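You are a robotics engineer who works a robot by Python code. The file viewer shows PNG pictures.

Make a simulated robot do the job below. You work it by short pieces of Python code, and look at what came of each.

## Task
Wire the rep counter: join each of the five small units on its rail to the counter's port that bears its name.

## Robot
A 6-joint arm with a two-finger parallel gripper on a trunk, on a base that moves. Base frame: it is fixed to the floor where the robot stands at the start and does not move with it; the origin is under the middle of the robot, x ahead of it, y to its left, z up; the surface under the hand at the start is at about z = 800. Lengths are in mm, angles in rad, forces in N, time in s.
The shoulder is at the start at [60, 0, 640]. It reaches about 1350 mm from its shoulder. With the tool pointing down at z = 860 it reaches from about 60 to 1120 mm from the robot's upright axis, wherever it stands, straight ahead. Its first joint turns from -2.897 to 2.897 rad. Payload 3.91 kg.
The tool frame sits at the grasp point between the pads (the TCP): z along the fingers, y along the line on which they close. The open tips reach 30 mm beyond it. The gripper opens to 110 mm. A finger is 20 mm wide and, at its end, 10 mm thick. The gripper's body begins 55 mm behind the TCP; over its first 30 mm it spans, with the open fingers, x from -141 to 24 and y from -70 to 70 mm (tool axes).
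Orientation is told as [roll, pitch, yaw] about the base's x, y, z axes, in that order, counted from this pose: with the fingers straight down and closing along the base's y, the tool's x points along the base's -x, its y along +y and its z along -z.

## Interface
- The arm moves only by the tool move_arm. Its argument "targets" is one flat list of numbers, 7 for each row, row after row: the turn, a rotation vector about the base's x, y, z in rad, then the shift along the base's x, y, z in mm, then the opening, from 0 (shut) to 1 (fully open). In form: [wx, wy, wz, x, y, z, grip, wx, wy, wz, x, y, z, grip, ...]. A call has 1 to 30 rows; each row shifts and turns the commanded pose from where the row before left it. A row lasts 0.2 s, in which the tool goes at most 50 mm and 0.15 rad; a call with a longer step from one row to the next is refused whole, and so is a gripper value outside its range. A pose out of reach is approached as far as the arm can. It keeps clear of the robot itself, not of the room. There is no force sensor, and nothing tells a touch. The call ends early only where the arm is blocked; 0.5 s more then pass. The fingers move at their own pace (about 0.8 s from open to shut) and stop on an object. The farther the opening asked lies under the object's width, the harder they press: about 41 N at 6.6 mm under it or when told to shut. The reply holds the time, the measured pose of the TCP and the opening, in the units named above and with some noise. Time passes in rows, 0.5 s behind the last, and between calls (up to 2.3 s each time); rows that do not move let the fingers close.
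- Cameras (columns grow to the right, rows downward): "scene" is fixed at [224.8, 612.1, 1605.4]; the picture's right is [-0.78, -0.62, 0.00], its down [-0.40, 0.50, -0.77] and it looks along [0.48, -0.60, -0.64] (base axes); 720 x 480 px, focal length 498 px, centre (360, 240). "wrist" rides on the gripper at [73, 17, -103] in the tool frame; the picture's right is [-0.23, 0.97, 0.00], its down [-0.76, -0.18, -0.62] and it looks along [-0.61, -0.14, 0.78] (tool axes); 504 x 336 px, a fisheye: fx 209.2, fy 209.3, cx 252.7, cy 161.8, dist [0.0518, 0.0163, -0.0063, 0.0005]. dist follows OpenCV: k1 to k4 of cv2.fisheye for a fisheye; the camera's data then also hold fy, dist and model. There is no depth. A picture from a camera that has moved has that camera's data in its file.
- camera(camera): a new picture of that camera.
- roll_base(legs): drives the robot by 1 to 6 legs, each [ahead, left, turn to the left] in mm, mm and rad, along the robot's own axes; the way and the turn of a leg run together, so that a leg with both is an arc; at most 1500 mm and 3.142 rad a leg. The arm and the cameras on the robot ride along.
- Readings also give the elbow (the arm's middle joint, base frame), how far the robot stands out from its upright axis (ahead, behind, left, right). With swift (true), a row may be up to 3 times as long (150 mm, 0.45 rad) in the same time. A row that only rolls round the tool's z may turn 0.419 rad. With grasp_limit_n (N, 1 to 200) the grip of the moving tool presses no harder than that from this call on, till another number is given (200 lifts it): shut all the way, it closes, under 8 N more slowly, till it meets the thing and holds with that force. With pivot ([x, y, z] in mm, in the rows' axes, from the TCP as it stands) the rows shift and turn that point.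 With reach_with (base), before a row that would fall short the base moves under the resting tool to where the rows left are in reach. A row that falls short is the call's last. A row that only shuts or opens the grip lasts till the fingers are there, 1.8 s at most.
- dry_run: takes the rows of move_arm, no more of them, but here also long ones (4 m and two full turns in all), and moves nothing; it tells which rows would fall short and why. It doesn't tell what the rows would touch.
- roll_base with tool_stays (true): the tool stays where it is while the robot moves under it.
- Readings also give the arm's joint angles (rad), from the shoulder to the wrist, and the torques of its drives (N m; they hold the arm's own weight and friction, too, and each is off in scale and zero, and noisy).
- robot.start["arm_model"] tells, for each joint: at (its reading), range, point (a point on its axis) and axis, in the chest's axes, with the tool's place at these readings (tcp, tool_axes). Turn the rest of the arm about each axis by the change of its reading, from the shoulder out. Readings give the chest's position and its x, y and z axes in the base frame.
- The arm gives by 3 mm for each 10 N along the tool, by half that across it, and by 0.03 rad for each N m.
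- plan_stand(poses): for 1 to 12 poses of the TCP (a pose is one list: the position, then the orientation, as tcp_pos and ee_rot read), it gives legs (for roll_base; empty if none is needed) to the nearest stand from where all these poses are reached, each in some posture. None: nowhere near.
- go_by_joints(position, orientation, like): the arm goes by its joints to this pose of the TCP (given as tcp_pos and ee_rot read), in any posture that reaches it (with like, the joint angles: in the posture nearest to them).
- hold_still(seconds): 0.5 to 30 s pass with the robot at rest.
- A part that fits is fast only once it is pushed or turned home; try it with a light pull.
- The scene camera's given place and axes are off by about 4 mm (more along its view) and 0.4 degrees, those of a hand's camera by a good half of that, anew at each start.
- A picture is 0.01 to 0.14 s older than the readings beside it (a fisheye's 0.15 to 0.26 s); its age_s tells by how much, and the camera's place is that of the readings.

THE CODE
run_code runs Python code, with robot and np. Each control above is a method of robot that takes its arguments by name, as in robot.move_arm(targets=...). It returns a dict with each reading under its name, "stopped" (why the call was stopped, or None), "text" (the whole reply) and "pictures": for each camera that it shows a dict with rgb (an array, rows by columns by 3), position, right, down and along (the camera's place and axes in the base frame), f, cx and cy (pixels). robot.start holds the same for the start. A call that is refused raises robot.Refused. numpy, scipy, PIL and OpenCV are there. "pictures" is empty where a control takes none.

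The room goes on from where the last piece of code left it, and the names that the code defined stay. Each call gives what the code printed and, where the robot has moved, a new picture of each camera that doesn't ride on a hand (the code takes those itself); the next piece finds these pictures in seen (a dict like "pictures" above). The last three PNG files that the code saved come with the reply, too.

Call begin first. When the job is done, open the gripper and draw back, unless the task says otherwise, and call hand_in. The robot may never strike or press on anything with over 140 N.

Request:
begin()

```text
The code runs in /workdir/runs/start0.
t: 0.0
tcp_pos: [578.1, -215.2, 1130.6]
ee_rot: [0.001, 0.001, -0.001]
grip_width: 110.1
joint angles: [0.394, -0.049, 0.0, 1.513, 0.0, 1.676, -0.394]
joint torques: [-0.86, -21.33, -0.96, -20.93, 0.22, 0.08, -0.07]
elbow: [76.4, -8.0, 1234.5]
robot x, y, heading: [-1.3, -0.2, 0.001]
stands out: [720.0, 305.0, 305.0, 305.0]
chest position: [61.9, 0.1, 639.3]
chest axes: [[1.0, 0.0, -0.0026], [0.0, 1.0, 0.0007], [0.0026, -0.0007, 1.0]]
at 0 s; pictures: scene
```

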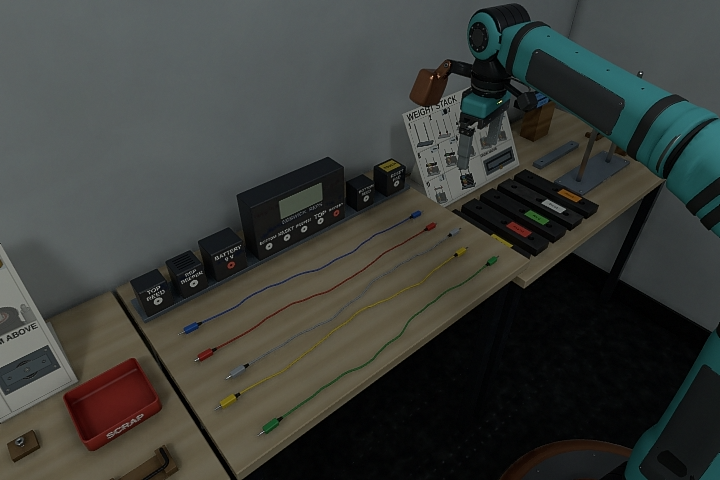

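```python
from PIL import Image
import cv2
s=robot.start
for k,v in s.items():
    if k!='pictures': print(k, v)
for k,p in s['pictures'].items():
    print(k,{a:b for a,b in p.items() if a!='rgb'})
r=robot.camera(camera='wrist')
print(r.keys())
p=r['pictures']['wrist']
print({a:b for a,b in p.items() if a!='rgb'})
Image.fromarray(p['rgb']).resize((1008,672),Image.LANCZOS).save('w.png')
im=Image.fromarray(s['pictures']['scene']['rgb'])
im.crop((110,130,430,350)).resize((1280,880),Image.LANCZOS).save('s1.png')
im.crop((160,190,520,450)).resize((1440,1040),Image.LANCZOS).save('s2.png')
```

```text
stopped None
text t: 0.0
tcp_pos: [578.1, -215.2, 1130.6]
ee_rot: [0.001, 0.001, -0.001]
grip_width: 110.1
joint angles: [0.394, -0.049, 0.0, 1.513, 0.0, 1.676, -0.394]
joint torques: [-0.86, -21.33, -0.96, -20.93, 0.22, 0.08, -0.07]
elbow: [76.4, -8.0, 1234.5]
robot x, y, heading: [-1.3, -0.2, 0.001]
stands out: [720.0, 305.0, 305.0, 305.0]
chest position: [61.9, 0.1, 639.3]
chest axes: [[1.0, 0.0, -0.0026], [0.0, 1.0, 0.0007], [0.0026, -0.0007, 1.0]]
t 0.0
tcp_pos [578.1, -215.2, 1130.6]
ee_rot [0.001, 0.001, -0.001]
grip_width 110.1
joint angles [0.394, -0.049, 0.0, 1.513, 0.0, 1.676, -0.394]
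joint torques [-0.86, -21.33, -0.96, -20.93, 0.22, 0.08, -0.07]
elbow [76.4, -8.0, 1234.5]
robot x, y, heading [-1.3, -0.2, 0.001]
stands out [720.0, 305.0, 305.0, 305.0]
chest position [61.9, 0.1, 639.3]
chest axes [[1.0, 0.0, -0.0026], [0.0, 1.0, 0.0007], [0.0026, -0.0007, 1.0]]
arm_model {'at': [0.39427, -0.048, 0.0, 1.51337, 0.00052, 1.67482, -0.39427], 'range': [[-2.86234, 2.86234], [-1.46608, 2.05949], [0.0, 0.0], [0.03491, 2.56563], [-2.86234, 2.86234], [-2.00713, 2.00713], [-3.00197, 3.00197]], 'point': [[-1.3, 0.3, -149.3], [-1.7, 0.4, 0.7], [-10.0, 3.9, 178.3], [13.1, -5.9, 595.1], [169.2, -70.9, 659.9], [510.7, -213.0, 700.1], [511.0, -213.1, 630.1]], 'axis': [[0.0026, -0.0007, -1.0], [0.3841, 0.9233, 0.0004], [0.0, 0.0, 0.0], [0.3841, 0.9233, 0.0004], [0.9179, -0.3819, 0.108], [0.384, 0.9233, 0.0009], [0.0042, -0.0008, -1.0]], 'slides': [False, False, False, False, False, False, False], 'tcp': [511.6, -213.2, 495.1], 'tool_axes': [[-1.0, 0.0, -0.0042], [0.0, 1.0, -0.0008], [0.0042, -0.0008, -1.0]]}
scene {'position': array([ 224.8,  612.1, 1605.4]), 'right': array([-0.7834, -0.6215,  0.    ]), 'down': array([-0.3994,  0.5035, -0.7661]), 'along': array([ 0.4761, -0.6002, -0.6427]), 'f': 498.5, 'cx': 360.0, 'cy': 240.0, 'age_s': 0.032}
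wrist {'position': array([ 504.9, -197.4, 1232.5]), 'right': array([0.2264, 0.9741, 0.001 ]), 'down': array([ 0.7627, -0.1779,  0.6218]), 'along': array([ 0.6059, -0.14  , -0.7832]), 'f': 209.2, 'cx': 252.7, 'cy': 161.8, 'fy': 209.3, 'dist': array([ 0.0518,  0.0163, -0.0063,  0.0005]), 'model': 'fisheye', 'age_s': 0.234}
dict_keys(['stopped', 'text', 'taken', 'pictures'])
{'position': array([ 504.9, -197.4, 1232.5]), 'right': array([0.2264, 0.9741, 0.001 ]), 'down': array([ 0.7627, -0.1779,  0.6218]), 'along': array([ 0.6059, -0.14  , -0.7832]), 'f': 209.2, 'cx': 252.7, 'cy': 161.8, 'fy': 209.3, 'dist': array([ 0.0518,  0.0163, -0.0063,  0.0005]), 'model': 'fisheye', 'age_s': 0.234}
at 0 s; pictures: w.png, s1.png, s2.png
```

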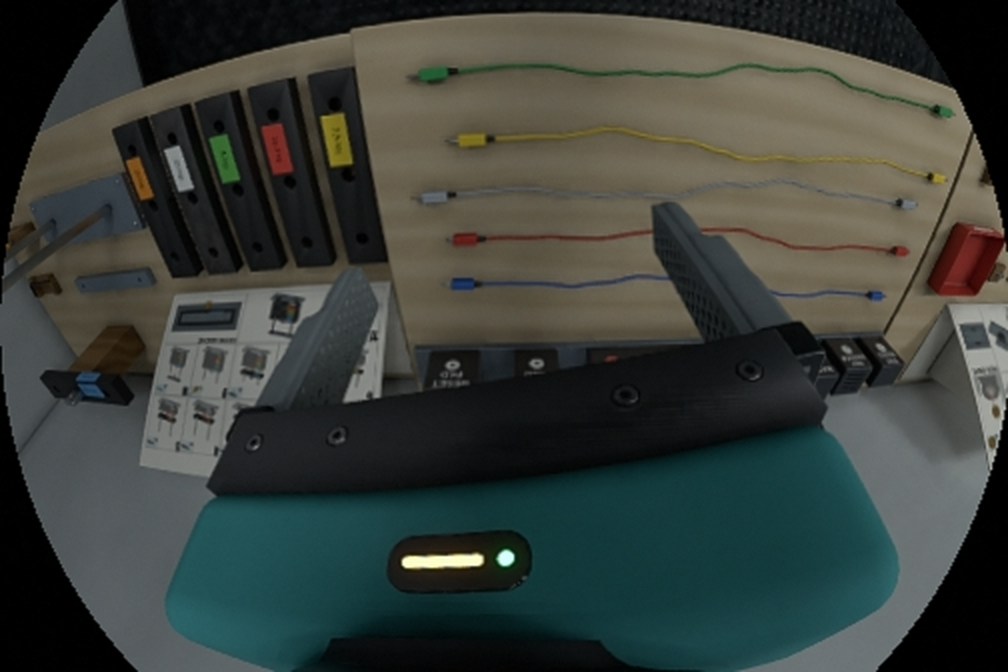

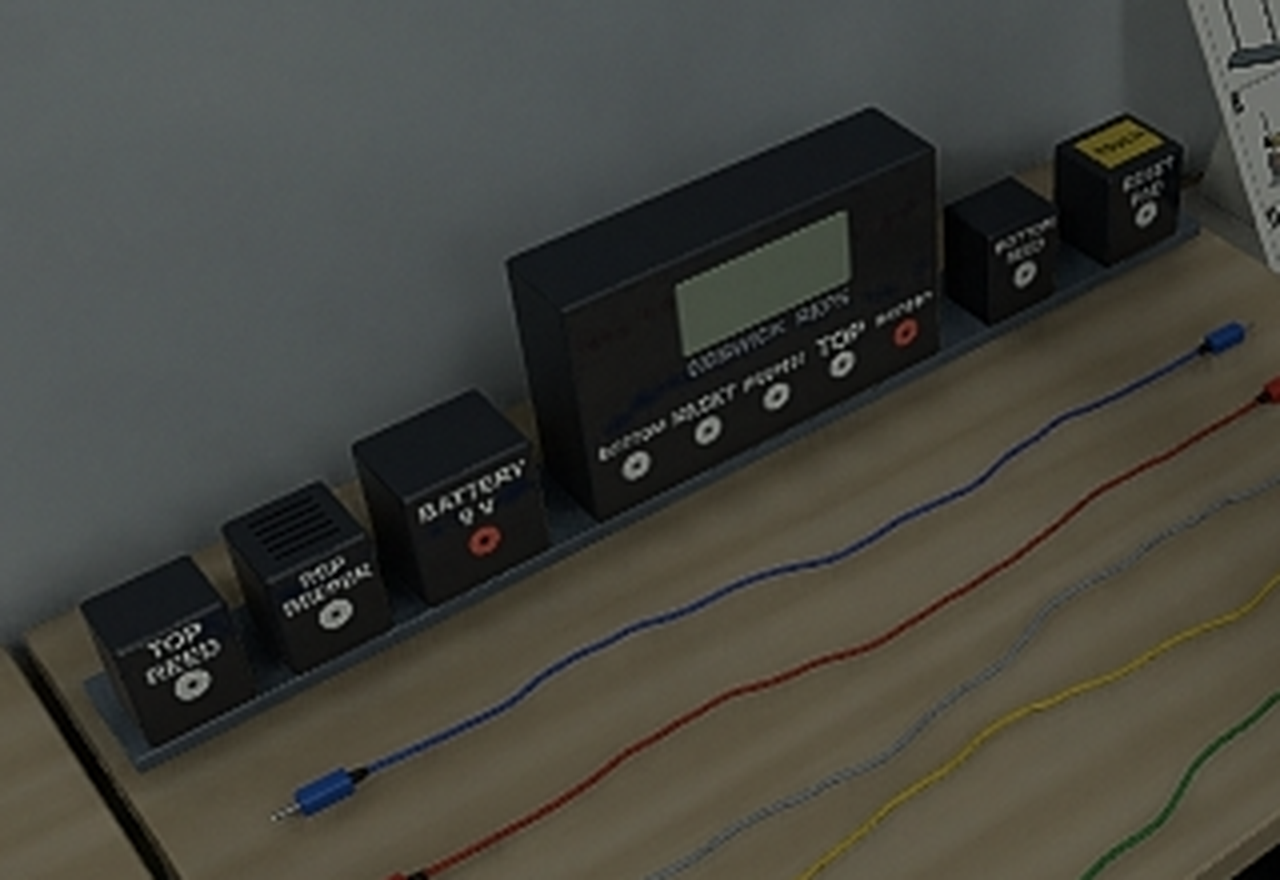

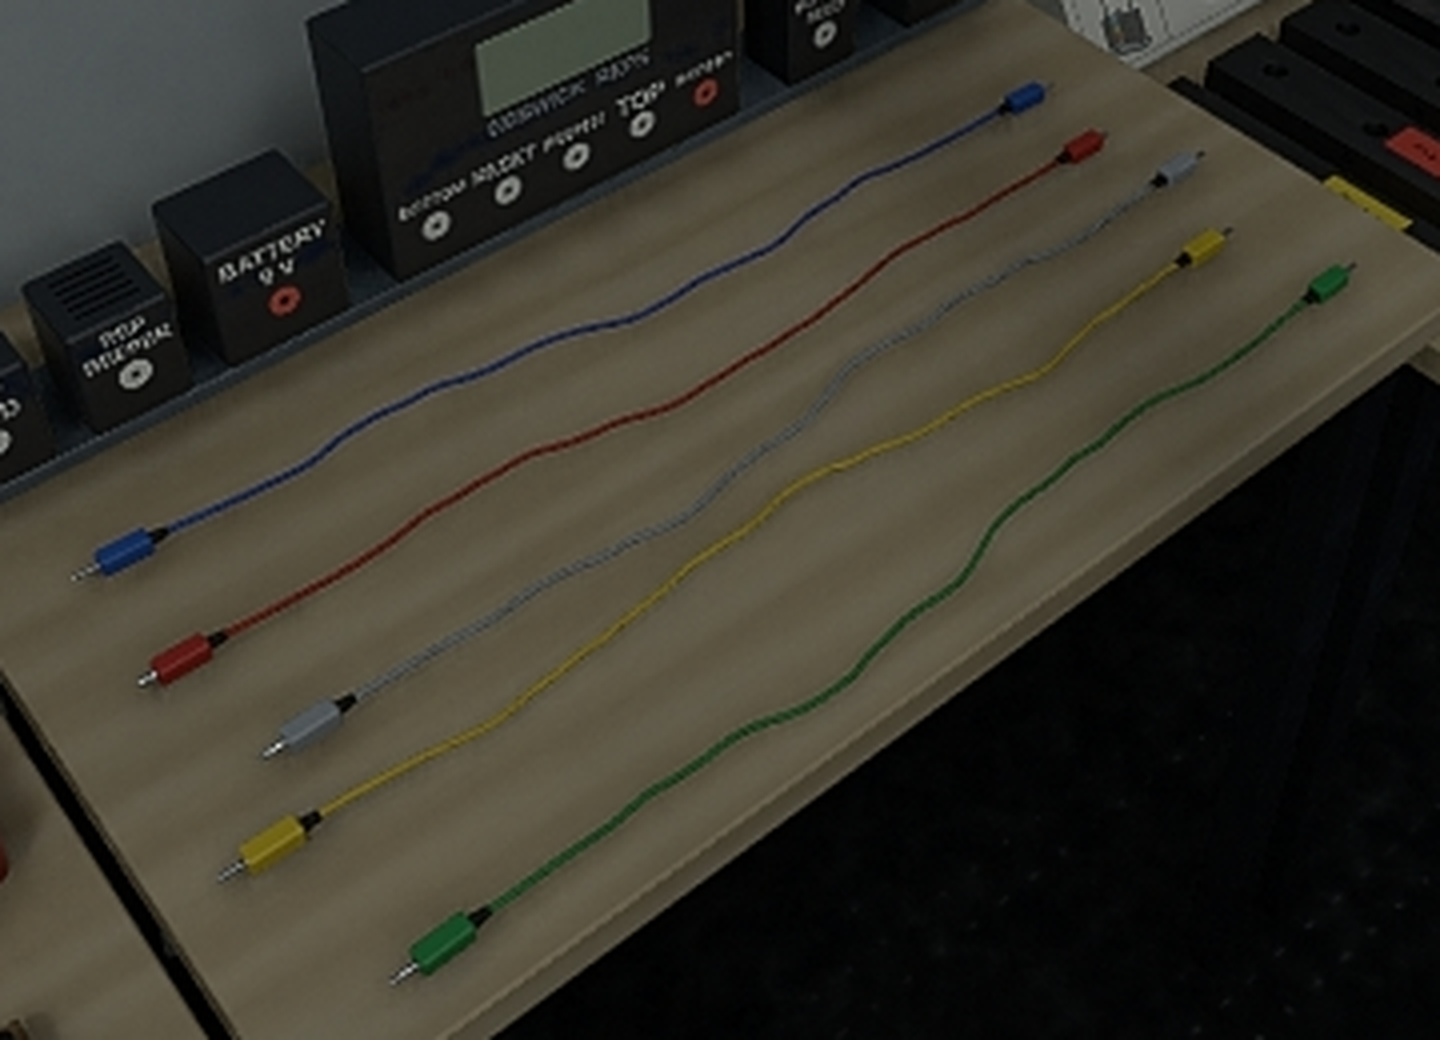

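```python
from scipy.spatial.transform import Rotation as Rot
np.set_printoptions(precision=1,suppress=True,linewidth=150)
def ray(p,u,v):
    if p.get('model')=='fisheye':
        K=np.array([[p['f'],0,p['cx']],[0,p['fy'],p['cy']],[0,0,1]])
        xd=(u-p['cx'])/p['f']; yd=(v-p['cy'])/p['fy']
        td=np.hypot(xd,yd); k=p['dist']; t=td
        for i in range(20):
            f=t*(1+k[0]*t**2+k[1]*t**4+k[2]*t**6+k[3]*t**8)-td
            df=1+3*k[0]*t**2+5*k[1]*t**4+7*k[2]*t**6+9*k[3]*t**8
            t-=f/df
        s=np.sin(t)/max(td,1e-9)
        d=p['right']*xd*s+p['down']*yd*s+p['along']*np.cos(t)
    else:
        d=p['right']*(u-p['cx'])/p['f']+p['down']*(v-p['cy'])/p['f']+p['along']
    return np.array(p['position'],float),d/np.linalg.norm(d)
def proj(p,X):
    X=np.asarray(X,float); d=X-p['position']
    x=d@p['right'];y=d@p['down'];z=d@p['along']
    if p.get('model')=='fisheye':
        r=np.hypot(x,y); t=np.arctan2(r,z); k=p['dist']
        td=t*(1+k[0]*t**2+k[1]*t**4+k[2]*t**6+k[3]*t**8)
        s=td/np.maximum(r,1e-9)
        return np.stack([p['cx']+p['f']*x*s,p['cy']+p['fy']*y*s],-1)
    return np.stack([p['cx']+p['f']*x/z,p['cy']+p['f']*y/z],-1)
def onplane(p,u,v,val,ax=2):
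    o,d=ray(p,u,v); return o+d*(val-o[ax])/d[ax]
def tri(rays):
    A=np.zeros((3,3));b=np.zeros(3)
    for o,d in rays:
        M=np.eye(3)-np.outer(d,d);A+=M;b+=M@o
    X=np.linalg.solve(A,b)
    return X,[float(np.linalg.norm(np.cross(X-o,d))) for o,d in rays]
S0=s['pictures']['scene']; W0=p
pl={'blue':((1025,97),(125,552),(462,284),(876,296)),'red':((1085,147),(182,658),(464,239),(899,251)),'grey':((1178,168),(310,725),(434,198),(906,204)),'yellow':((1204,246),(272,842),(471,141),(937,178)),'green':((1329,283),(443,942),(433,75),(943,112))}
for k,(a,b,c,d) in pl.items():
    for q,w in((a,c),(b,d)):
        u,v=160+q[0]/4,190+q[1]/4
        print(k,onplane(S0,u,v,806),tri([ray(S0,u,v),ray(W0,w[0]/2,w[1]/2)]))
def c1(u,v): return 110+u/4,130+v/4
for n,q in dict(railL=(140,770),railR=(1198,232),ctrBL=(600,520),ctrBR=(940,350),topBL=(150,745)).items():
    print(n,onplane(S0,*c1(*q),805))
print(tri([ray(S0,*c1(1146,213)),ray(W0,453/2,365/2)]))
print(tri([ray(S0,*c1(1024,274)),ray(W0,536/2,364/2)]))
print(tri([ray(S0,*c1(192,684)),ray(W0,884/2,348/2)]))
Image.fromarray(S0['rgb']).crop((390,0,600,210)).resize((1050,1050),Image.LANCZOS).save('s1.png')
```

```text
blue [ 766.  -310.8  806. ] (array([ 765.2, -311.6,  804.8]), [1.3289723382105663, 1.3289723382106267])
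blue [914.1 302.9 806. ] (array([912.3, 303.5, 807.4]), [0.42864363473708295, 0.42864363473673756])
red [ 706.2 -290.2  806. ] (array([ 706.5, -292. ,  804.1]), [0.737662783955094, 0.7376627839551638])
red [837.2 327.  806. ] (array([836.2, 327. , 804.9]), [1.4220025703553774, 1.4220025703556805])
grey [ 648.3 -308.6  806. ] (array([ 649. , -309.8,  805. ]), [0.06668768922154164, 0.0666876892215765])
grey [758.2 314.  806. ] (array([757.6, 313.7, 804.7]), [1.233554598202392, 1.2335545982024134])
yellow [ 597.8 -252.8  806. ] (array([ 598.5, -254.4,  804.5]), [0.028840810976689356, 0.02884081097680254])
yellow [723.6 366.2 806. ] (array([721.5, 366.6, 806.6]), [1.5184697900965887, 1.5184697900962973])
green [ 523.  -269.7  806. ] (array([ 524.3, -273. ,  802.9]), [0.20454962796558634, 0.20454962796564813])
green [627.8 352.3 806. ] (array([627.2, 351.8, 804.7]), [1.1545765706899436, 1.154576570690008])
railL [1002.7  353.3  805. ]
railR [ 850.5 -404.   805. ]
ctrBL [958.4  70.9 805. ]
ctrBR [ 906.2 -183.2  805. ]
topBL [1013.7  340.1  805. ]
(array([ 858. , -348.6,  845.1]), [1.6701559007452011, 1.6701559007454063])
(array([ 882.9, -243.9,  841.7]), [1.0635129724308987, 1.0635129724308365])
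(array([988.1, 318.2, 850.6]), [0.04154234228288063, 0.041542342283163634])
at 0 s; pictures: s1.png
```

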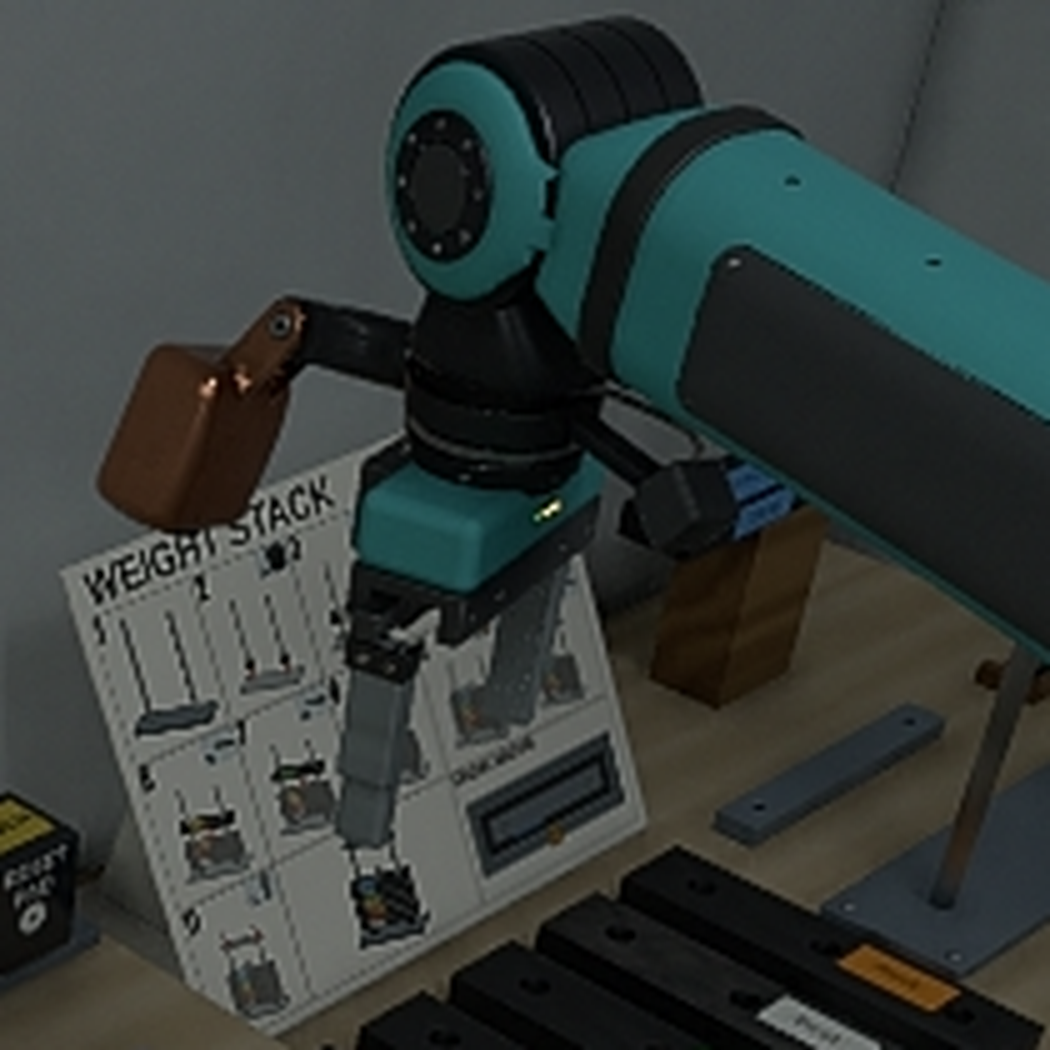

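```python
import time,pickle
R0=np.diag([-1.,1,-1])
def Rrpy(e): return Rot.from_euler('xyz',e).as_matrix()@R0
def Rof(yaw,tilt,roll=0): return Rrpy([roll,-tilt,yaw])
st={'p':np.array([578.1,-215.2,1130.6]),'R':Rof(0,0),'g':1.0,'last':None}
def rows_to(p0,Ra,p1,Rb,g,step=40,astep=0.12):
    w=Rot.from_matrix(Rb@Ra.T).as_rotvec(); d=np.asarray(p1,float)-p0
    n=int(max(1,np.ceil(np.linalg.norm(d)/step),np.ceil(np.linalg.norm(w)/astep)))
    return [list(w/n)+list(d/n)+[g] for i in range(n)]
def send(rows,**kw):
    r=None
    for i in range(0,len(rows),30):
        r=robot.move_arm(targets=[float(x) for row in rows[i:i+30] for x in row],**kw)
        st['last']=r
        if r['stopped']:
            print('STOPPED',r['stopped'],r['text']); 
            st['p']=np.array(r['tcp_pos']); st['R']=Rrpy(r['ee_rot'])
            raise RuntimeError('stopped')
    return r
def go(p=None,R=None,g=None,step=40,astep=0.12,hold=0,**kw):
    p=st['p'] if p is None else np.asarray(p,float); R=st['R'] if R is None else R; g=st['g'] if g is None else g
    rows=rows_to(st['p'],st['R'],p,R,g,step,astep)+[[0]*6+[g]]*hold
    st['g']=g
    r=send(rows,**kw); st['p']=p.copy(); st['R']=R.copy()
    return r
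def err(r=None):
    r=r or st['last']
    e=np.array(r['tcp_pos'])-st['p']; w=Rot.from_matrix(Rrpy(r['ee_rot'])@st['R'].T).as_rotvec()
    return 't %.0f pos %s err %s rot err(mrad) %s grip %.1f'%(r['t'],np.array(r['tcp_pos']),e,w*1000,r['grip_width'])
YAW=np.radians(-11.4)
N=np.array([np.cos(YAW),np.sin(YAW),0]); Lf=np.array([-np.sin(YAW),np.cos(YAW),0]); Z=np.array([0,0,1.])
O=np.array([925.,-30,0])
def T(s_,d_,z_): return O+Lf*s_-N*d_+Z*z_
def toT(X): X=np.asarray(X)-O; return np.array([X@Lf,-X@N,X[2]])
for X in ([858,-348.6,845],[882.9,-243.9,841.7],[988,318,850],[765,-311,805],[912,303,805],[524,-273,805],[627,352,805]): print(toT(X))
rows=rows_to(st['p'],st['R'],T(0,220,1000),Rof(YAW,np.radians(35)),1.0)
print(robot.dry_run(targets=[float(x) for row in rows for x in row])['text'])
r=go(T(0,220,1000),Rof(YAW,np.radians(35)),hold=1)
print(r['text']); print(err()); print(r['pictures'].keys())
def snap(cam='wrist'): return robot.camera(camera=cam)['pictures'][cam]
def save(p,name='w.png',box=None,k=2,gain=1.0):
    a=p['rgb'] if isinstance(p,dict) else p
    im=Image.fromarray(np.clip(a*gain,0,255).astype(np.uint8))
    if box: im=im.crop(box)
    im.resize((im.width*k,im.height*k),Image.BICUBIC).save(name)
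w=snap(); save(w,k=3)
print(robot.camera(camera='wrist')['text'])
```

```text
[-325.6    2.7  845. ]
[-218.    -1.   841.7]
[353.6   7.  850. ]
[-307.1  101.3  805. ]
[323.9  78.6 805. ]
[-317.5  345.1  805. ]
[315.6 367.6 805. ]
every row is in reach
t: 3.2
tcp_pos: [708.7, 14.4, 1000.8]
ee_rot: [-0.002, -0.608, -0.196]
grip_width: 110.1
joint angles: [-0.07, -0.099, 0.0, 1.871, -0.215, 0.791, 0.374]
joint torques: [-0.83, -19.41, -1.69, -21.63, -0.03, -0.7, -0.05]
elbow: [45.8, 0.3, 1235.7]
joints allow a turn about the tool's z of: [2.618, -3.316]
robot x, y, heading: [-1.3, -0.2, 0.001]
stands out: [797.0, 305.0, 305.0, 305.0]
chest position: [61.9, 0.6, 639.3]
chest axes: [[1.0, 0.0, -0.0026], [0.0, 1.0, -0.0001], [0.0026, 0.0001, 1.0]]
t 3 pos [ 708.7   14.4 1000.8] err [-0.6  0.9  0.8] rot err(mrad) [-1.   3.1  1.8] grip 110.1
dict_keys([])
taken
at 3 s; pictures: scene, w.png
```

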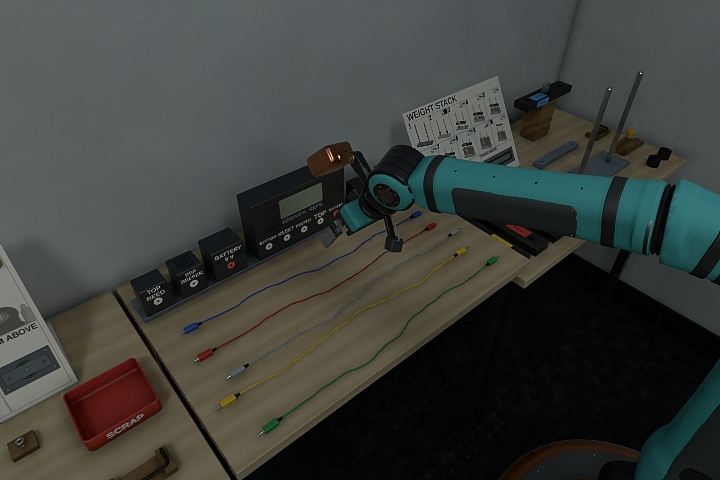

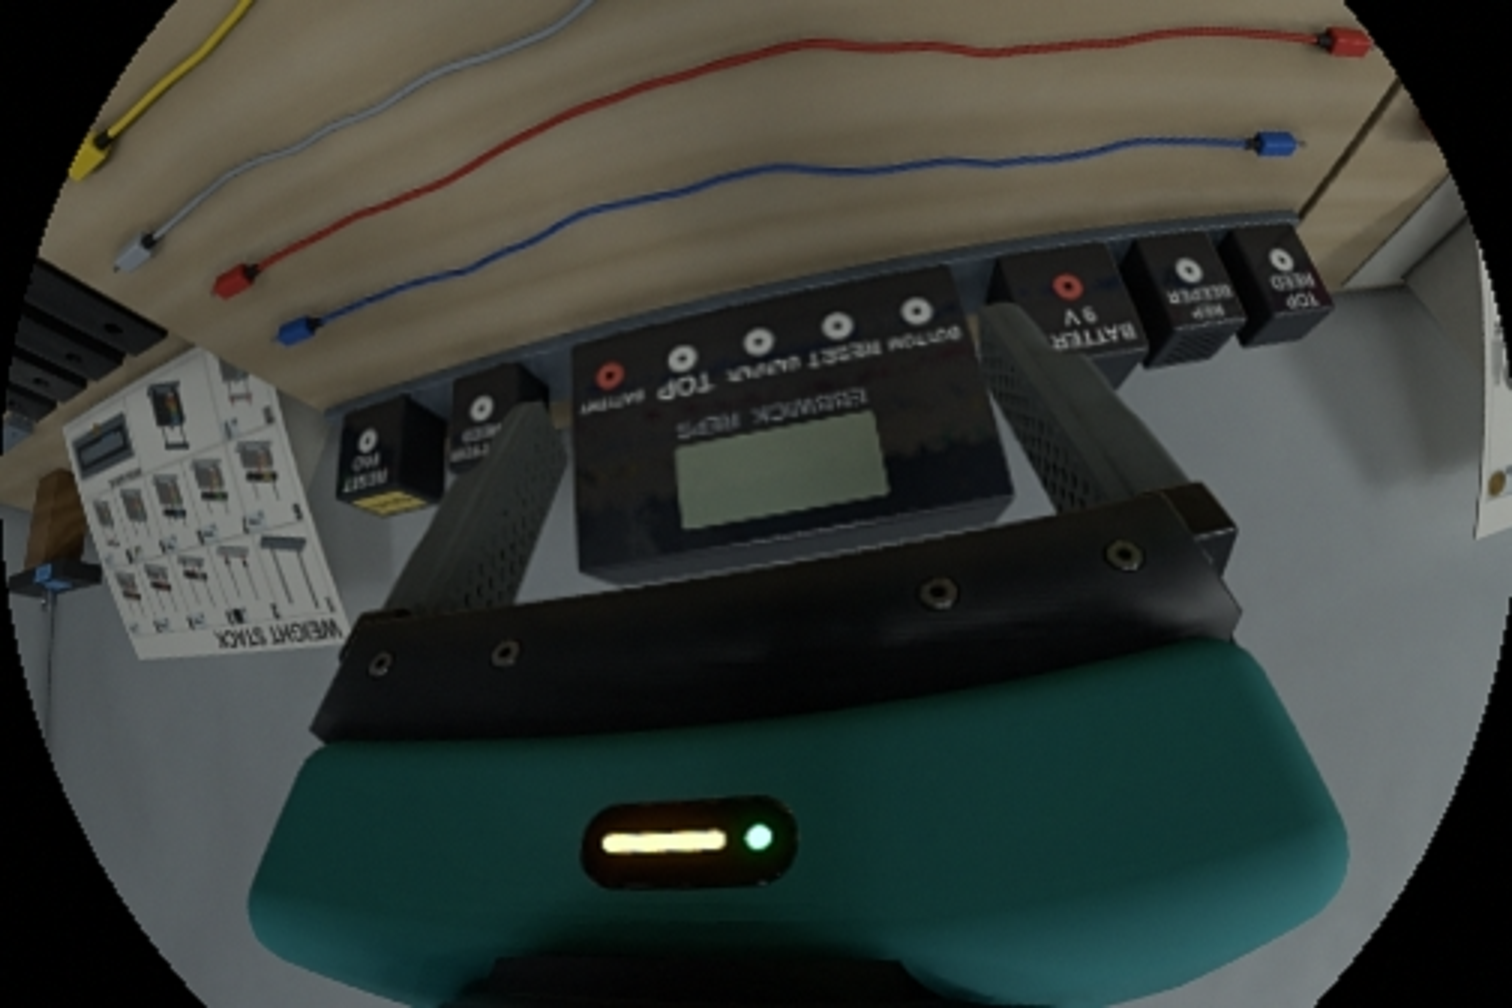

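```python
W1=w; S1=seen['scene']
names=['uTOP','uBEEP','uBAT','cBOT','cRES','cBEEP','cTOP','cBAT','uBOT','uRES']
sp=[(192,684),(336,614),(485,541),(636,465),(708,430),(776,396),(842,364),(906,332),(1024,274),(1146,213)]
wp=[(1281,259),(1189,270),(1067,287),(917,311),(837,326),(758,342),(682,359),(609,376),(482,408),(367,440)]
SK={}
for n,a,b in zip(names,sp,wp):
    X,e=tri([ray(S0,*c1(*a)),ray(W1,b[0]/3,b[1]/3)]); SK[n]=X; print(n,X,toT(X),np.array(e))
for n,a,b in [('ctr top L',(566,310),(1013,495)),('ctr top R',(936,146),(580,572)),('bat top L',(406,501),(1146,350)),('bot L',(600,520),(948,266))]:
    X,e=tri([ray(S0,*c1(*a)),ray(W1,b[0]/3,b[1]/3)]); print(n,toT(X),np.array(e))
print('ctr back top',toT(onplane(S0,*c1(508,262),950)))
print('card',toT(tri([ray(S0,402.5,114.5),ray(W1,347/3,648/3)])[0]),toT(tri([ray(S0,439,207),ray(W1,205/3,347/3)])[0]))
def overlay(p,pts,name,box,k=5):
    im=Image.fromarray(p['rgb']).crop(box); im=np.array(im.resize((im.width*k,im.height*k),Image.BICUBIC))
    for X in pts:
        u,v=proj(p,X); cv2.circle(im,(int((u-box[0])*k),int((v-box[1])*k)),3,(255,0,255),-1)
    Image.fromarray(im).save(name)
tp=[[x,0,z] for x in(-141,-100) for z in(-55,-85,-115)]+[[x,y,30] for x in(-10,10) for y in(-65,-55,55,65)]+[[73,17,-103]]
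overlay(S1,[st['p']+st['R']@np.array(q) for q in tp],'s1.png',(280,120,460,280))
overlay(S0,[np.array([578.1,-215.2,1130.6])+R0@np.array(q) for q in tp],'s2.png',(390,30,570,200))
```

```text
uTOP [997.6 314.6 840.6] [352.1  -3.1 840.6] [0.4 0.4]
uBEEP [981.5 235.6 840.8] [271.6  -2.9 840.8] [0.1 0.1]
uBAT [965.  146.3 839.9] [180.7  -4.3 839.9] [0.7 0.7]
cBOT [946.2  47.7 839.6] [ 80.3  -5.4 839.6] [0.3 0.3]
cRES [936.7  -2.6 839. ] [ 29.2  -6.1 839. ] [0.7 0.7]
cBEEP [928.  -52.8 838.2] [-21.7  -7.4 838.2] [0.8 0.8]
cTOP [ 917.2 -101.8  838.9] [-71.9  -6.5 838.9] [1.1 1.1]
cBAT [ 906.7 -151.6  839.3] [-122.8   -6.1  839.3] [1. 1.]
uBOT [ 884.3 -246.4  841.5] [-220.2   -2.9  841.5] [1.1 1.1]
uRES [ 861.6 -353.9  842.5] [-330.1   -1.9  842.5] [0.9 0.9]
ctr top L [108.   -4.2 966.1] [0.2 0.2]
ctr top R [-148.4   -3.2  968. ] [0.5 0.5]
bat top L [218.2  -5.2 891.5] [1. 1.]
bot L [108.3  -6.8 810.1] [0.5 0.5]
ctr back top [ 99.9 -86.4 950. ]
card [-418.7  -77.8  990.4] [-359.8  133.1  820.2]
at 3 s; pictures: s1.png, s2.png
```

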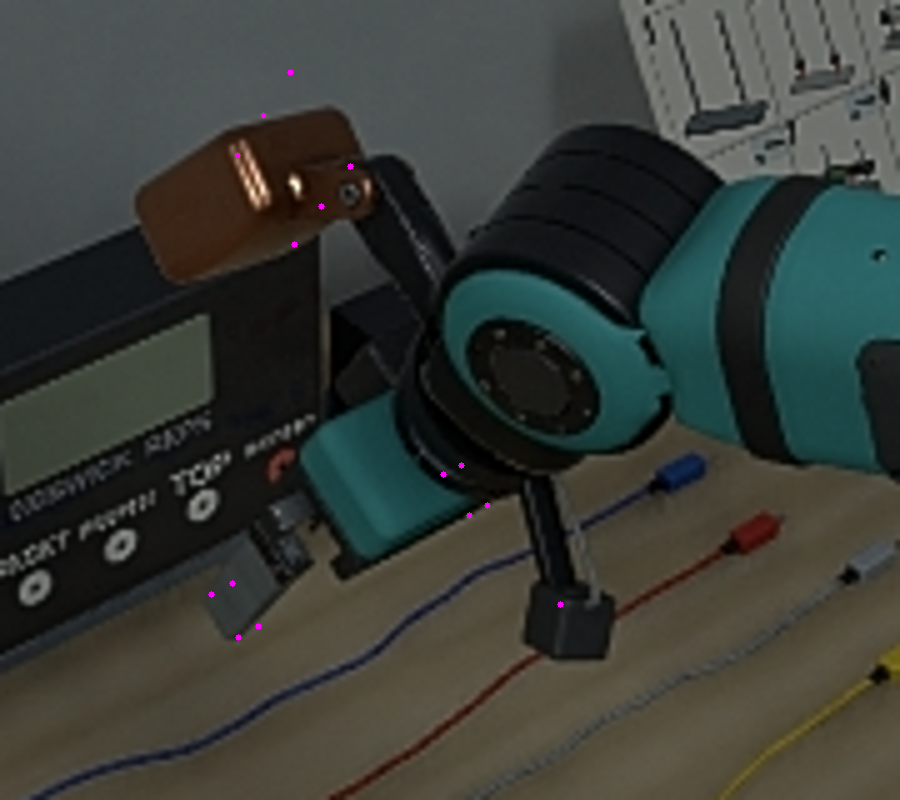

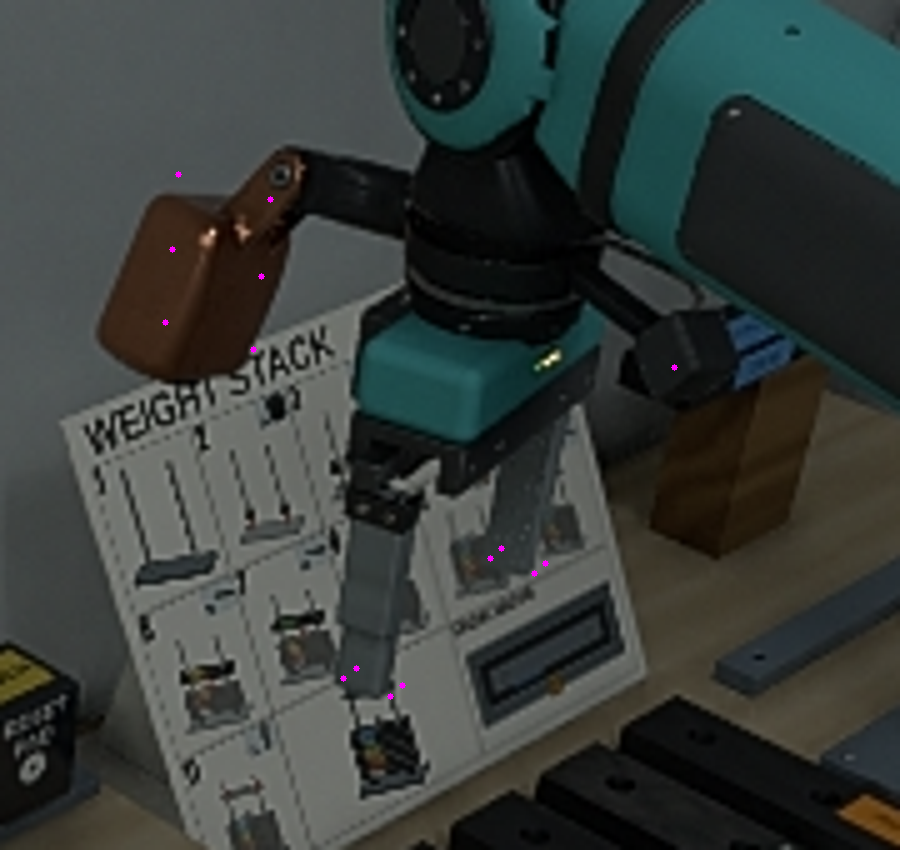

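```python
def totool(o,d,p,R): return R.T@(o-p),R.T@d
cs=[]
for a,b in [((100,335),(138,197)),((160,378),(175,282)),((212,235),(262,205)),((160,195),(235,130)),((290,245),(365,160))]:
    r0=totool(*ray(S0,390+a[0]/5,30+a[1]/5),np.array([578.1,-215.2,1130.6]),R0)
    r1=totool(*ray(S1,280+b[0]/5,120+b[1]/5),np.array([708.7,14.4,1000.8]),Rrpy([-0.002,-0.608,-0.196]))
    X,e=tri([r0,r1]); cs.append(X); print(X,np.array(e))
for th in (35,40,45,50):
    t=np.radians(th); f=lambda x,z:np.array([-x*np.cos(t)+z*np.sin(t),-x*np.sin(t)-z*np.cos(t)])
    print(th,'box',[f(c[0],c[2])-f(0,22) for c in cs[:4]],'cam',f(73,-103)-f(0,22),'tips',f(10,30)-f(0,22),f(-10,30)-f(0,22),'body',f(-24,-55)-f(0,22),f(24,-55)-f(0,22))
```

```text
[-136.    54.8  -70.2] [0.8 0.8]
[-104.7   57.1  -62.4] [2.2 2.2]
[-100.3   38.9 -113.4] [0.7 0.7]
[-126.1   36.5 -121.5] [0.2 0.2]
[-107.   -28.2  -86.6] [2.3 2.3]
35 box [array([ 58.5, 153.5]), array([ 37.3, 129.2]), array([  4.5, 168.5]), array([ 21. , 189.9])] cam [-131.5   60.5] tips [ -3.6 -12.3] [12.8 -0.8] body [-24.5  76.8] [-63.8  49.3]
40 box [array([ 44.9, 158. ]), array([ 25.9, 132. ]), array([-10.2, 168.2]), array([  4.3, 191. ])] cam [-136.3   48.8] tips [ -2.5 -12.6] [12.8  0.3] body [-31.1  74.4] [-67.9  43.6]
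45 box [array([ 31. , 161.3]), array([ 14.3, 133.7]), array([-24.8, 166.7]), array([-12.3, 190.6])] cam [-140.    36.8] tips [ -1.4 -12.7] [12.7  1.4] body [-37.5  71.4] [-71.4  37.5]
50 box [array([ 16.8, 163.4]), array([  2.6, 134.5]), array([-39.2, 163.9]), array([-28.9, 188.8])] cam [-142.7   24.4] tips [ -0.3 -12.8] [12.6  2.5] body [-43.6  67.9] [-74.4  31.1]
at 3 s; pictures: none, as the robot has not moved
```

```python
TILT=np.radians(45)
views=[]
def look(n=1):
    ps=[snap() for i in range(n)]
    p=dict(ps[-1]); p['rgb']=np.mean([q['rgb'].astype(np.float32) for q in ps],0)
    p['all_pos']=np.array([q['position'] for q in ps])
    for k in('position','right','down','along'): p[k]=np.mean([q[k] for q in ps],0)
    p['cmd']=(st['p'].copy(),st['R'].copy()); p['read']=(np.array(st['last']['tcp_pos']),np.array(st['last']['ee_rot'])); p['grip']=st['last']['grip_width']
    return p
go(T(0,120,920),Rof(YAW,TILT),hold=1); print(err())
for i in range(4):
    r=robot.hold_still(seconds=0.5); print(r['tcp_pos'],r['ee_rot'],r['grip_width'],r['joint torques'])
w=look(4); print(w['all_pos']); views.append(w); save(w,k=3,gain=1.3)
```

```text
t 5 pos [805.   -3.2 920.7] err [-2.4  3.1  0.7] rot err(mrad) [-0.6  0.5 -0.7] grip 110.1
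[805.5, -3.3, 920.3] [0.001, -0.786, -0.198] 110.1 [-0.02, -27.43, -1.78, -21.26, -0.05, -0.85, -0.17]
[805.5, -3.2, 920.3] [0.001, -0.786, -0.198] 110.1 [-0.13, -27.44, -0.87, -21.84, -0.07, -0.81, -0.13]
[805.5, -3.3, 920.3] [0.001, -0.786, -0.198] 110.1 [-0.79, -27.21, -1.57, -21.64, -0.22, -0.91, -0.18]
[805.5, -3.3, 920.3] [0.001, -0.786, -0.198] 110.1 [-1.21, -27.51, -1.0, -20.79, -0.05, -0.92, -0.07]
[[686.8  36.8 941.8]
 [686.8  36.8 941.8]
 [686.8  36.8 941.8]
 [686.8  36.8 941.8]]
at 7 s; pictures: scene, w.png
```

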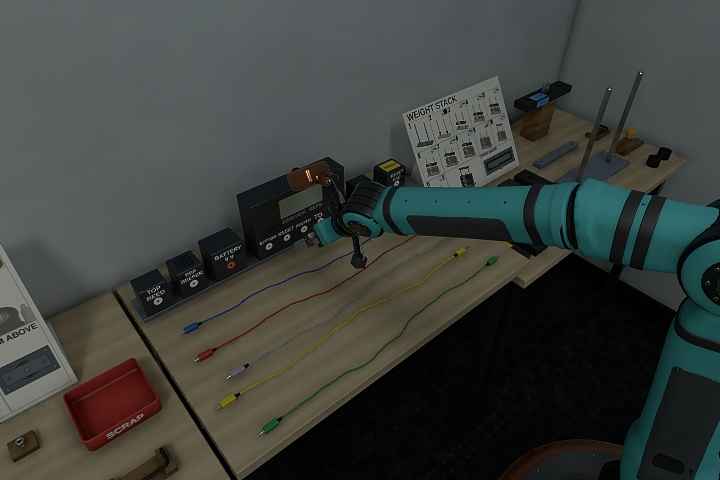

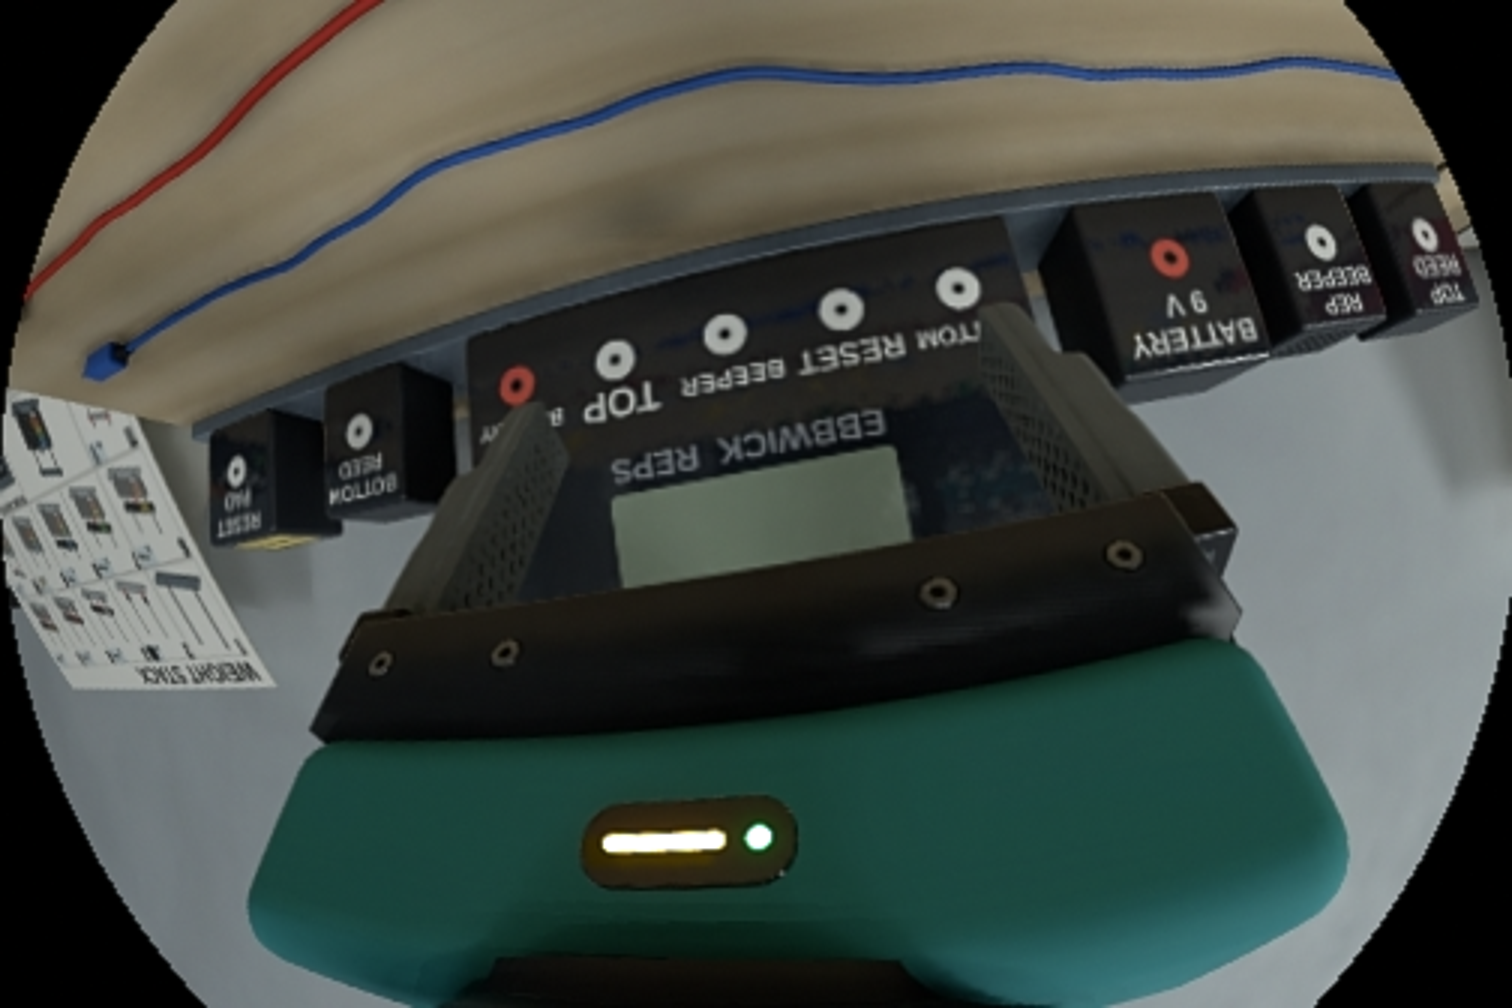

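```python
plan=[(-20,70,890,0,45),(-150,75,890,0,45),(-280,80,895,0,45),(-200,140,930,-25,35),(-50,160,930,25,35),(100,80,890,0,45),(220,75,890,0,45),(330,75,890,0,45),(230,150,930,25,35),(150,150,930,-25,35)]
for s_,d_,z_,dy,th in plan:
    go(T(s_,d_,z_),Rof(YAW+np.radians(dy),np.radians(th)),hold=2,step=30); print(err(), st['last']['robot x, y, heading'])
    views.append(look(3))
def mosaic(ims,name,cols=3):
    ims=[np.clip(i,0,255).astype(np.uint8) for i in ims]
    while len(ims)%cols: ims.append(np.zeros_like(ims[0]))
    Image.fromarray(np.vstack([np.hstack(ims[i:i+cols]) for i in range(0,len(ims),cols)])).save(name)
mosaic([v['rgb'][:220]*1.3 for v in views],'m.png')
```

```text
t 8 pos [850.9 -33.1 890.5] err [-1.5  2.7  0.5] rot err(mrad) [0.3 1.4 3. ] grip 110.1 [-1.3, -0.2, 0.001]
t 10 pos [ 821.2 -160.7  889.9] err [-0.6  1.5 -0.1] rot err(mrad) [ 0.6 -0.7 -0.3] grip 110.1 [-1.3, -0.2, 0.001]
t 12 pos [ 790.8 -287.4  896.3] err [-0.4  1.3  1.3] rot err(mrad) [ 2.  -1.   1.1] grip 110.1 [-1.3, -0.2, 0.001]
t 13 pos [ 746.4 -198.9  932.6] err [-1.8 -0.5  2.6] rot err(mrad) [-5.  -2.7 -2.4] grip 110.1 [-1.3, -0.2, 0.001]
t 16 pos [756.7 -45.  931.5] err [-1.6  2.4  1.5] rot err(mrad) [-0.2  0.8 -1.4] grip 110.1 [-1.3, -0.2, 0.001]
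t 18 pos [866.   86.2 890.3] err [-0.3  2.4  0.3] rot err(mrad) [-2.4 -1.2 -1.2] grip 110.1 [-1.3, -0.2, 0.001]
t 20 pos [895.2 203.  889.6] err [ 0.2  2.5 -0.4] rot err(mrad) [-2.4 -1.2 -1.2] grip 110.1 [-1.3, -0.2, 0.001]
t 22 pos [915.1 308.1 892.4] err [-1.6 -0.2  2.4] rot err(mrad) [-3.1 -1.  -1.9] grip 110.1 [-1.3, -0.2, 0.001]
t 23 pos [822.5 227.8 932.5] err [-0.9  2.7  2.5] rot err(mrad) [-0.5 -1.3  1.1] grip 110.1 [-1.3, -0.2, 0.001]
t 25 pos [805.6 148.3 931.8] err [-2.   1.6  1.8] rot err(mrad) [ 1.9 -1.6 -1. ] grip 110.1 [-1.3, -0.2, 0.001]
at 25 s; pictures: scene, m.png
```

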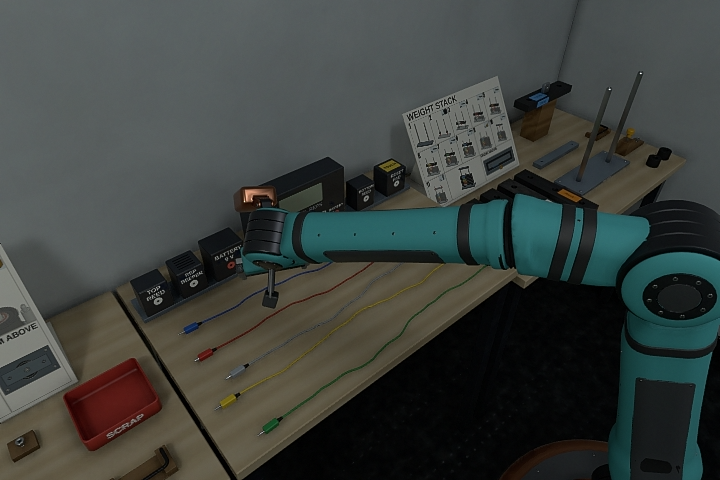

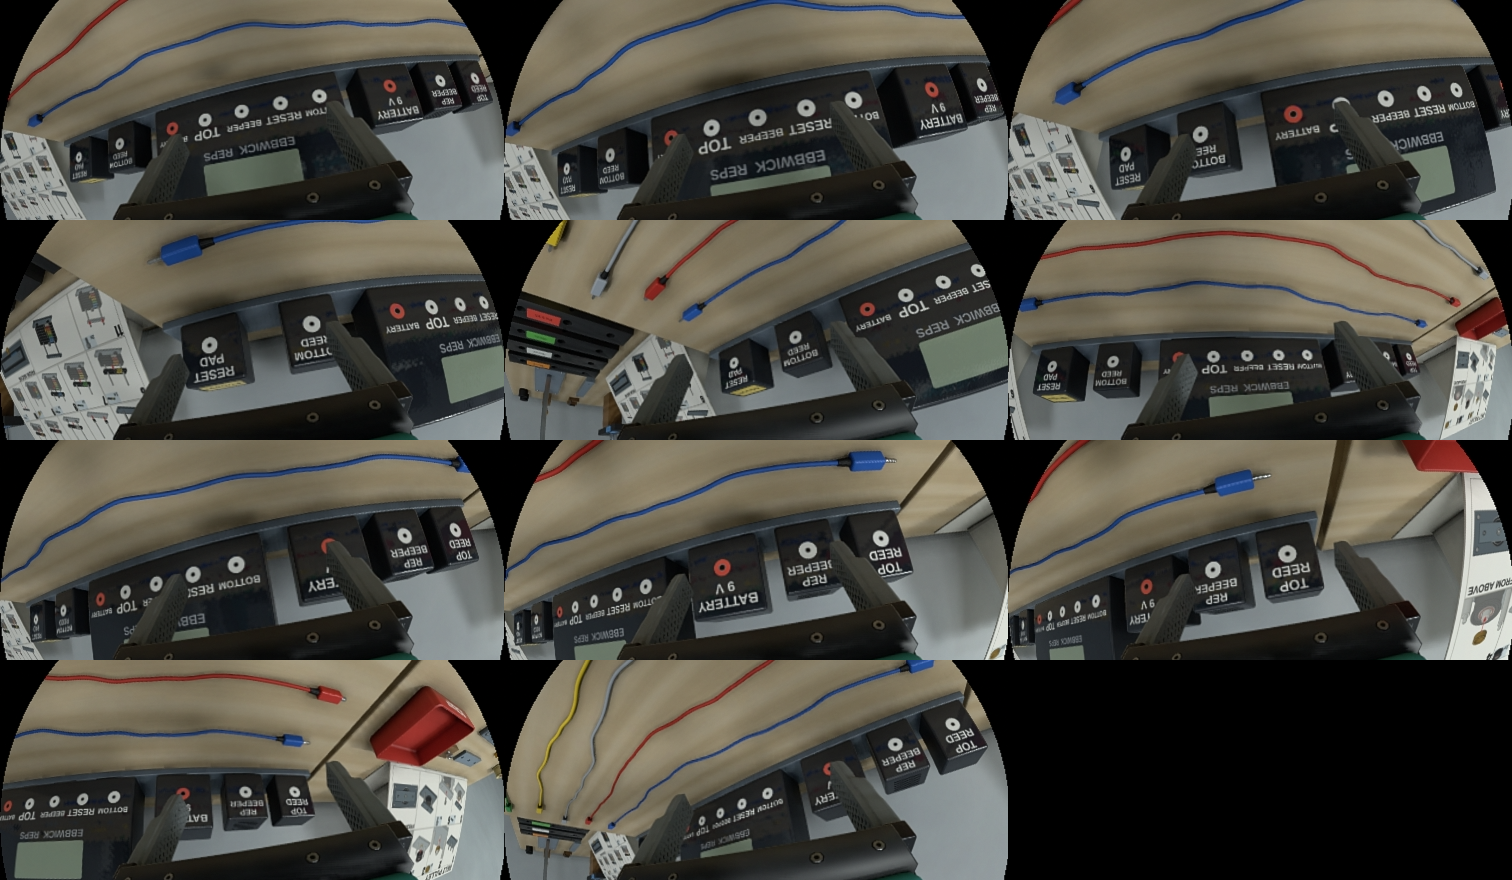

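```python
from scipy.optimize import least_squares
from scipy.special import erf
def patch(p,C,e1,e2,h=18,res=0.25,h2=None):
    h2=h2 or h
    a=np.arange(-h,h+1e-6,res); b=np.arange(-h2,h2+1e-6,res); A,B=np.meshgrid(a,b)
    uv=proj(p,C+A[...,None]*e1+B[...,None]*e2).astype(np.float32)-0.5*PIXOFF
    return cv2.remap(p['rgb'].astype(np.float32),uv[...,0],uv[...,1],cv2.INTER_CUBIC),A,B
PIXOFF=0
def ring(p,C,search=6,Ro=9.0,Ri=2.6):
    im,A,B=patch(p,C,-Lf,-Z,h=11+search,res=0.5)
    g=im[...,0]
    a=np.arange(-11,11.01,0.5); r=np.hypot(*np.meshgrid(a,a)); tm=((r<Ro)&(r>Ri)).astype(np.float32)
    cc=cv2.matchTemplate(g,cv2.GaussianBlur(tm,(0,0),1.5),cv2.TM_CCOEFF_NORMED)
    j,i=np.unravel_index(cc.argmax(),cc.shape); x0,y0=A[j+22,i+22],B[j+22,i+22]
    m=np.hypot(A-x0,B-y0)<11.5
    def f(q):
        r=np.hypot(A[m]-q[0],B[m]-q[1])
        return q[2]+q[3]*0.5*(erf((q[4]-r)/q[6])-erf((q[5]-r)/q[6]))-g[m]
    o=least_squares(f,[x0,y0,30,g[m].max()-30,Ro,Ri,1.2]); q=o.x
    X=C-Lf*q[0]-Z*q[1]
    return dict(uv=proj(p,X),X=X,cc=cc.max(),rms=np.sqrt(np.mean(o.fun**2))/abs(q[3]),Ro=q[4],Ri=q[5],im=im)
obs=[];tiles=[]
for vi,v in enumerate(views):
    for n in names:
        u=proj(v,SK[n]); dd=SK[n]-v['position']
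        ok=5<u[0]<499 and 5<u[1]<200 and dd@N/np.linalg.norm(dd)>0.55
        t=np.zeros((69,69,3))
        if ok:
            q=ring(v,SK[n]); t=q['im'].copy()*1.3
            if q['cc']>0.85 and q['rms']<0.075: obs.append((vi,n,q['uv'],q)); 
            else: t[:5]=(255,0,0)
        tiles.append(t)
mosaic(tiles,'m.png',10)
print(len(obs),np.median([o[3]['Ro'] for o in obs]),np.median([o[3]['Ri'] for o in obs]),np.median([o[3]['rms'] for o in obs]))
def corr(p,c,dv=None):
    q=dict(p); M=np.stack([p['right'],p['down'],p['along']],1); U,_,Vt=np.linalg.svd(M); M=U@Vt
    pos=p['position']+M@c[:3]; M=M@Rot.from_rotvec(c[3:6]/1000).as_matrix()
    if dv is not None: pos=pos+dv[:3]; M=Rot.from_rotvec(dv[3:]/1000).as_matrix()@M
    q['position']=pos; q['right'],q['down'],q['along']=M.T
    return q
def ba(x):
    c=x[:6]; P=dict(zip(names,x[6:36].reshape(10,3))); dv=x[36:].reshape(-1,6)
    cams=[corr(v,c,dv[i]) for i,v in enumerate(views)]
    res=[(proj(cams[vi],P[n])-uv)/0.12 for vi,n,uv,_ in obs]
    return np.concatenate(res+[c[:3]/2.5,c[3:]/5,(dv[:,:3]/0.4).ravel(),(dv[:,3:]/1.0).ravel()])
x0=np.concatenate([np.zeros(6)]+[SK[n] for n in names]+[np.zeros(6*len(views))])
o=least_squares(ba,x0); x=o.x
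np.set_printoptions(precision=2)
print('mount',x[:6],'sd',np.sqrt(np.diag(np.linalg.inv(o.jac.T@o.jac)))[:9],'px rms',np.sqrt(np.mean(o.fun[:2*len(obs)]**2))*0.12)
print(x[36:].reshape(-1,6))
for n,X in zip(names,x[6:36].reshape(10,3)): print(n,X,toT(X))
```

```text
67 9.290531040718795 2.466511410534329 0.04325344335287162
mount [ 0.57 -2.37 -5.79 -0.93 -9.42  1.66] sd [0.64 1.42 0.66 1.49 1.15 0.82 0.87 0.69 1.49] px rms 0.071502559823568
[[ 1.07 -0.75 -0.69  0.36  0.25 -0.88]
 [-1.56  0.98  1.28  0.16 -0.91 -0.17]
 [ 0.35 -0.72 -0.77  0.71  0.63 -2.22]
 [-0.33  0.73  0.34  0.06 -0.23  1.  ]
 [ 0.94 -1.33 -0.3  -1.11 -0.3   0.14]
 [-0.55  0.03  0.02 -0.26  0.46 -2.59]
 [ 0.58  0.02  0.03 -0.54 -0.17  0.31]
 [-0.1   0.45  1.05 -1.42 -0.99 -0.06]
 [-0.25 -1.41 -0.57 -0.45  0.84 -1.23]
 [ 0.47  0.05 -0.66  1.13  0.52  1.15]
 [-0.64  1.96  0.28  1.48  0.11  3.93]]
uTOP [994.77 314.04 840.01] [351.05  -0.39 840.01]
uBEEP [977.25 234.34 840.29] [269.45   1.03 840.29]
uBAT [958.06 145.18 840.6 ] [178.25   2.22 840.6 ]
cBOT [937.05  46.97 840.88] [ 77.83   3.4  840.88]
cRES [926.65  -2.14 840.98] [ 27.64   3.89 840.98]
cBEEP [916.37 -51.1  841.07] [-22.39   4.29 841.07]
cTOP [906.04 -99.94 841.15] [-72.3    4.76 841.15]
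cBAT [ 895.77 -148.78  841.23] [-122.21    5.17  841.23]
uBOT [ 875.72 -246.74  841.14] [-222.2     5.47  841.14]
uRES [ 853.08 -354.33  841.3 ] [-332.15    6.4   841.3 ]
at 25 s; pictures: m.png
```

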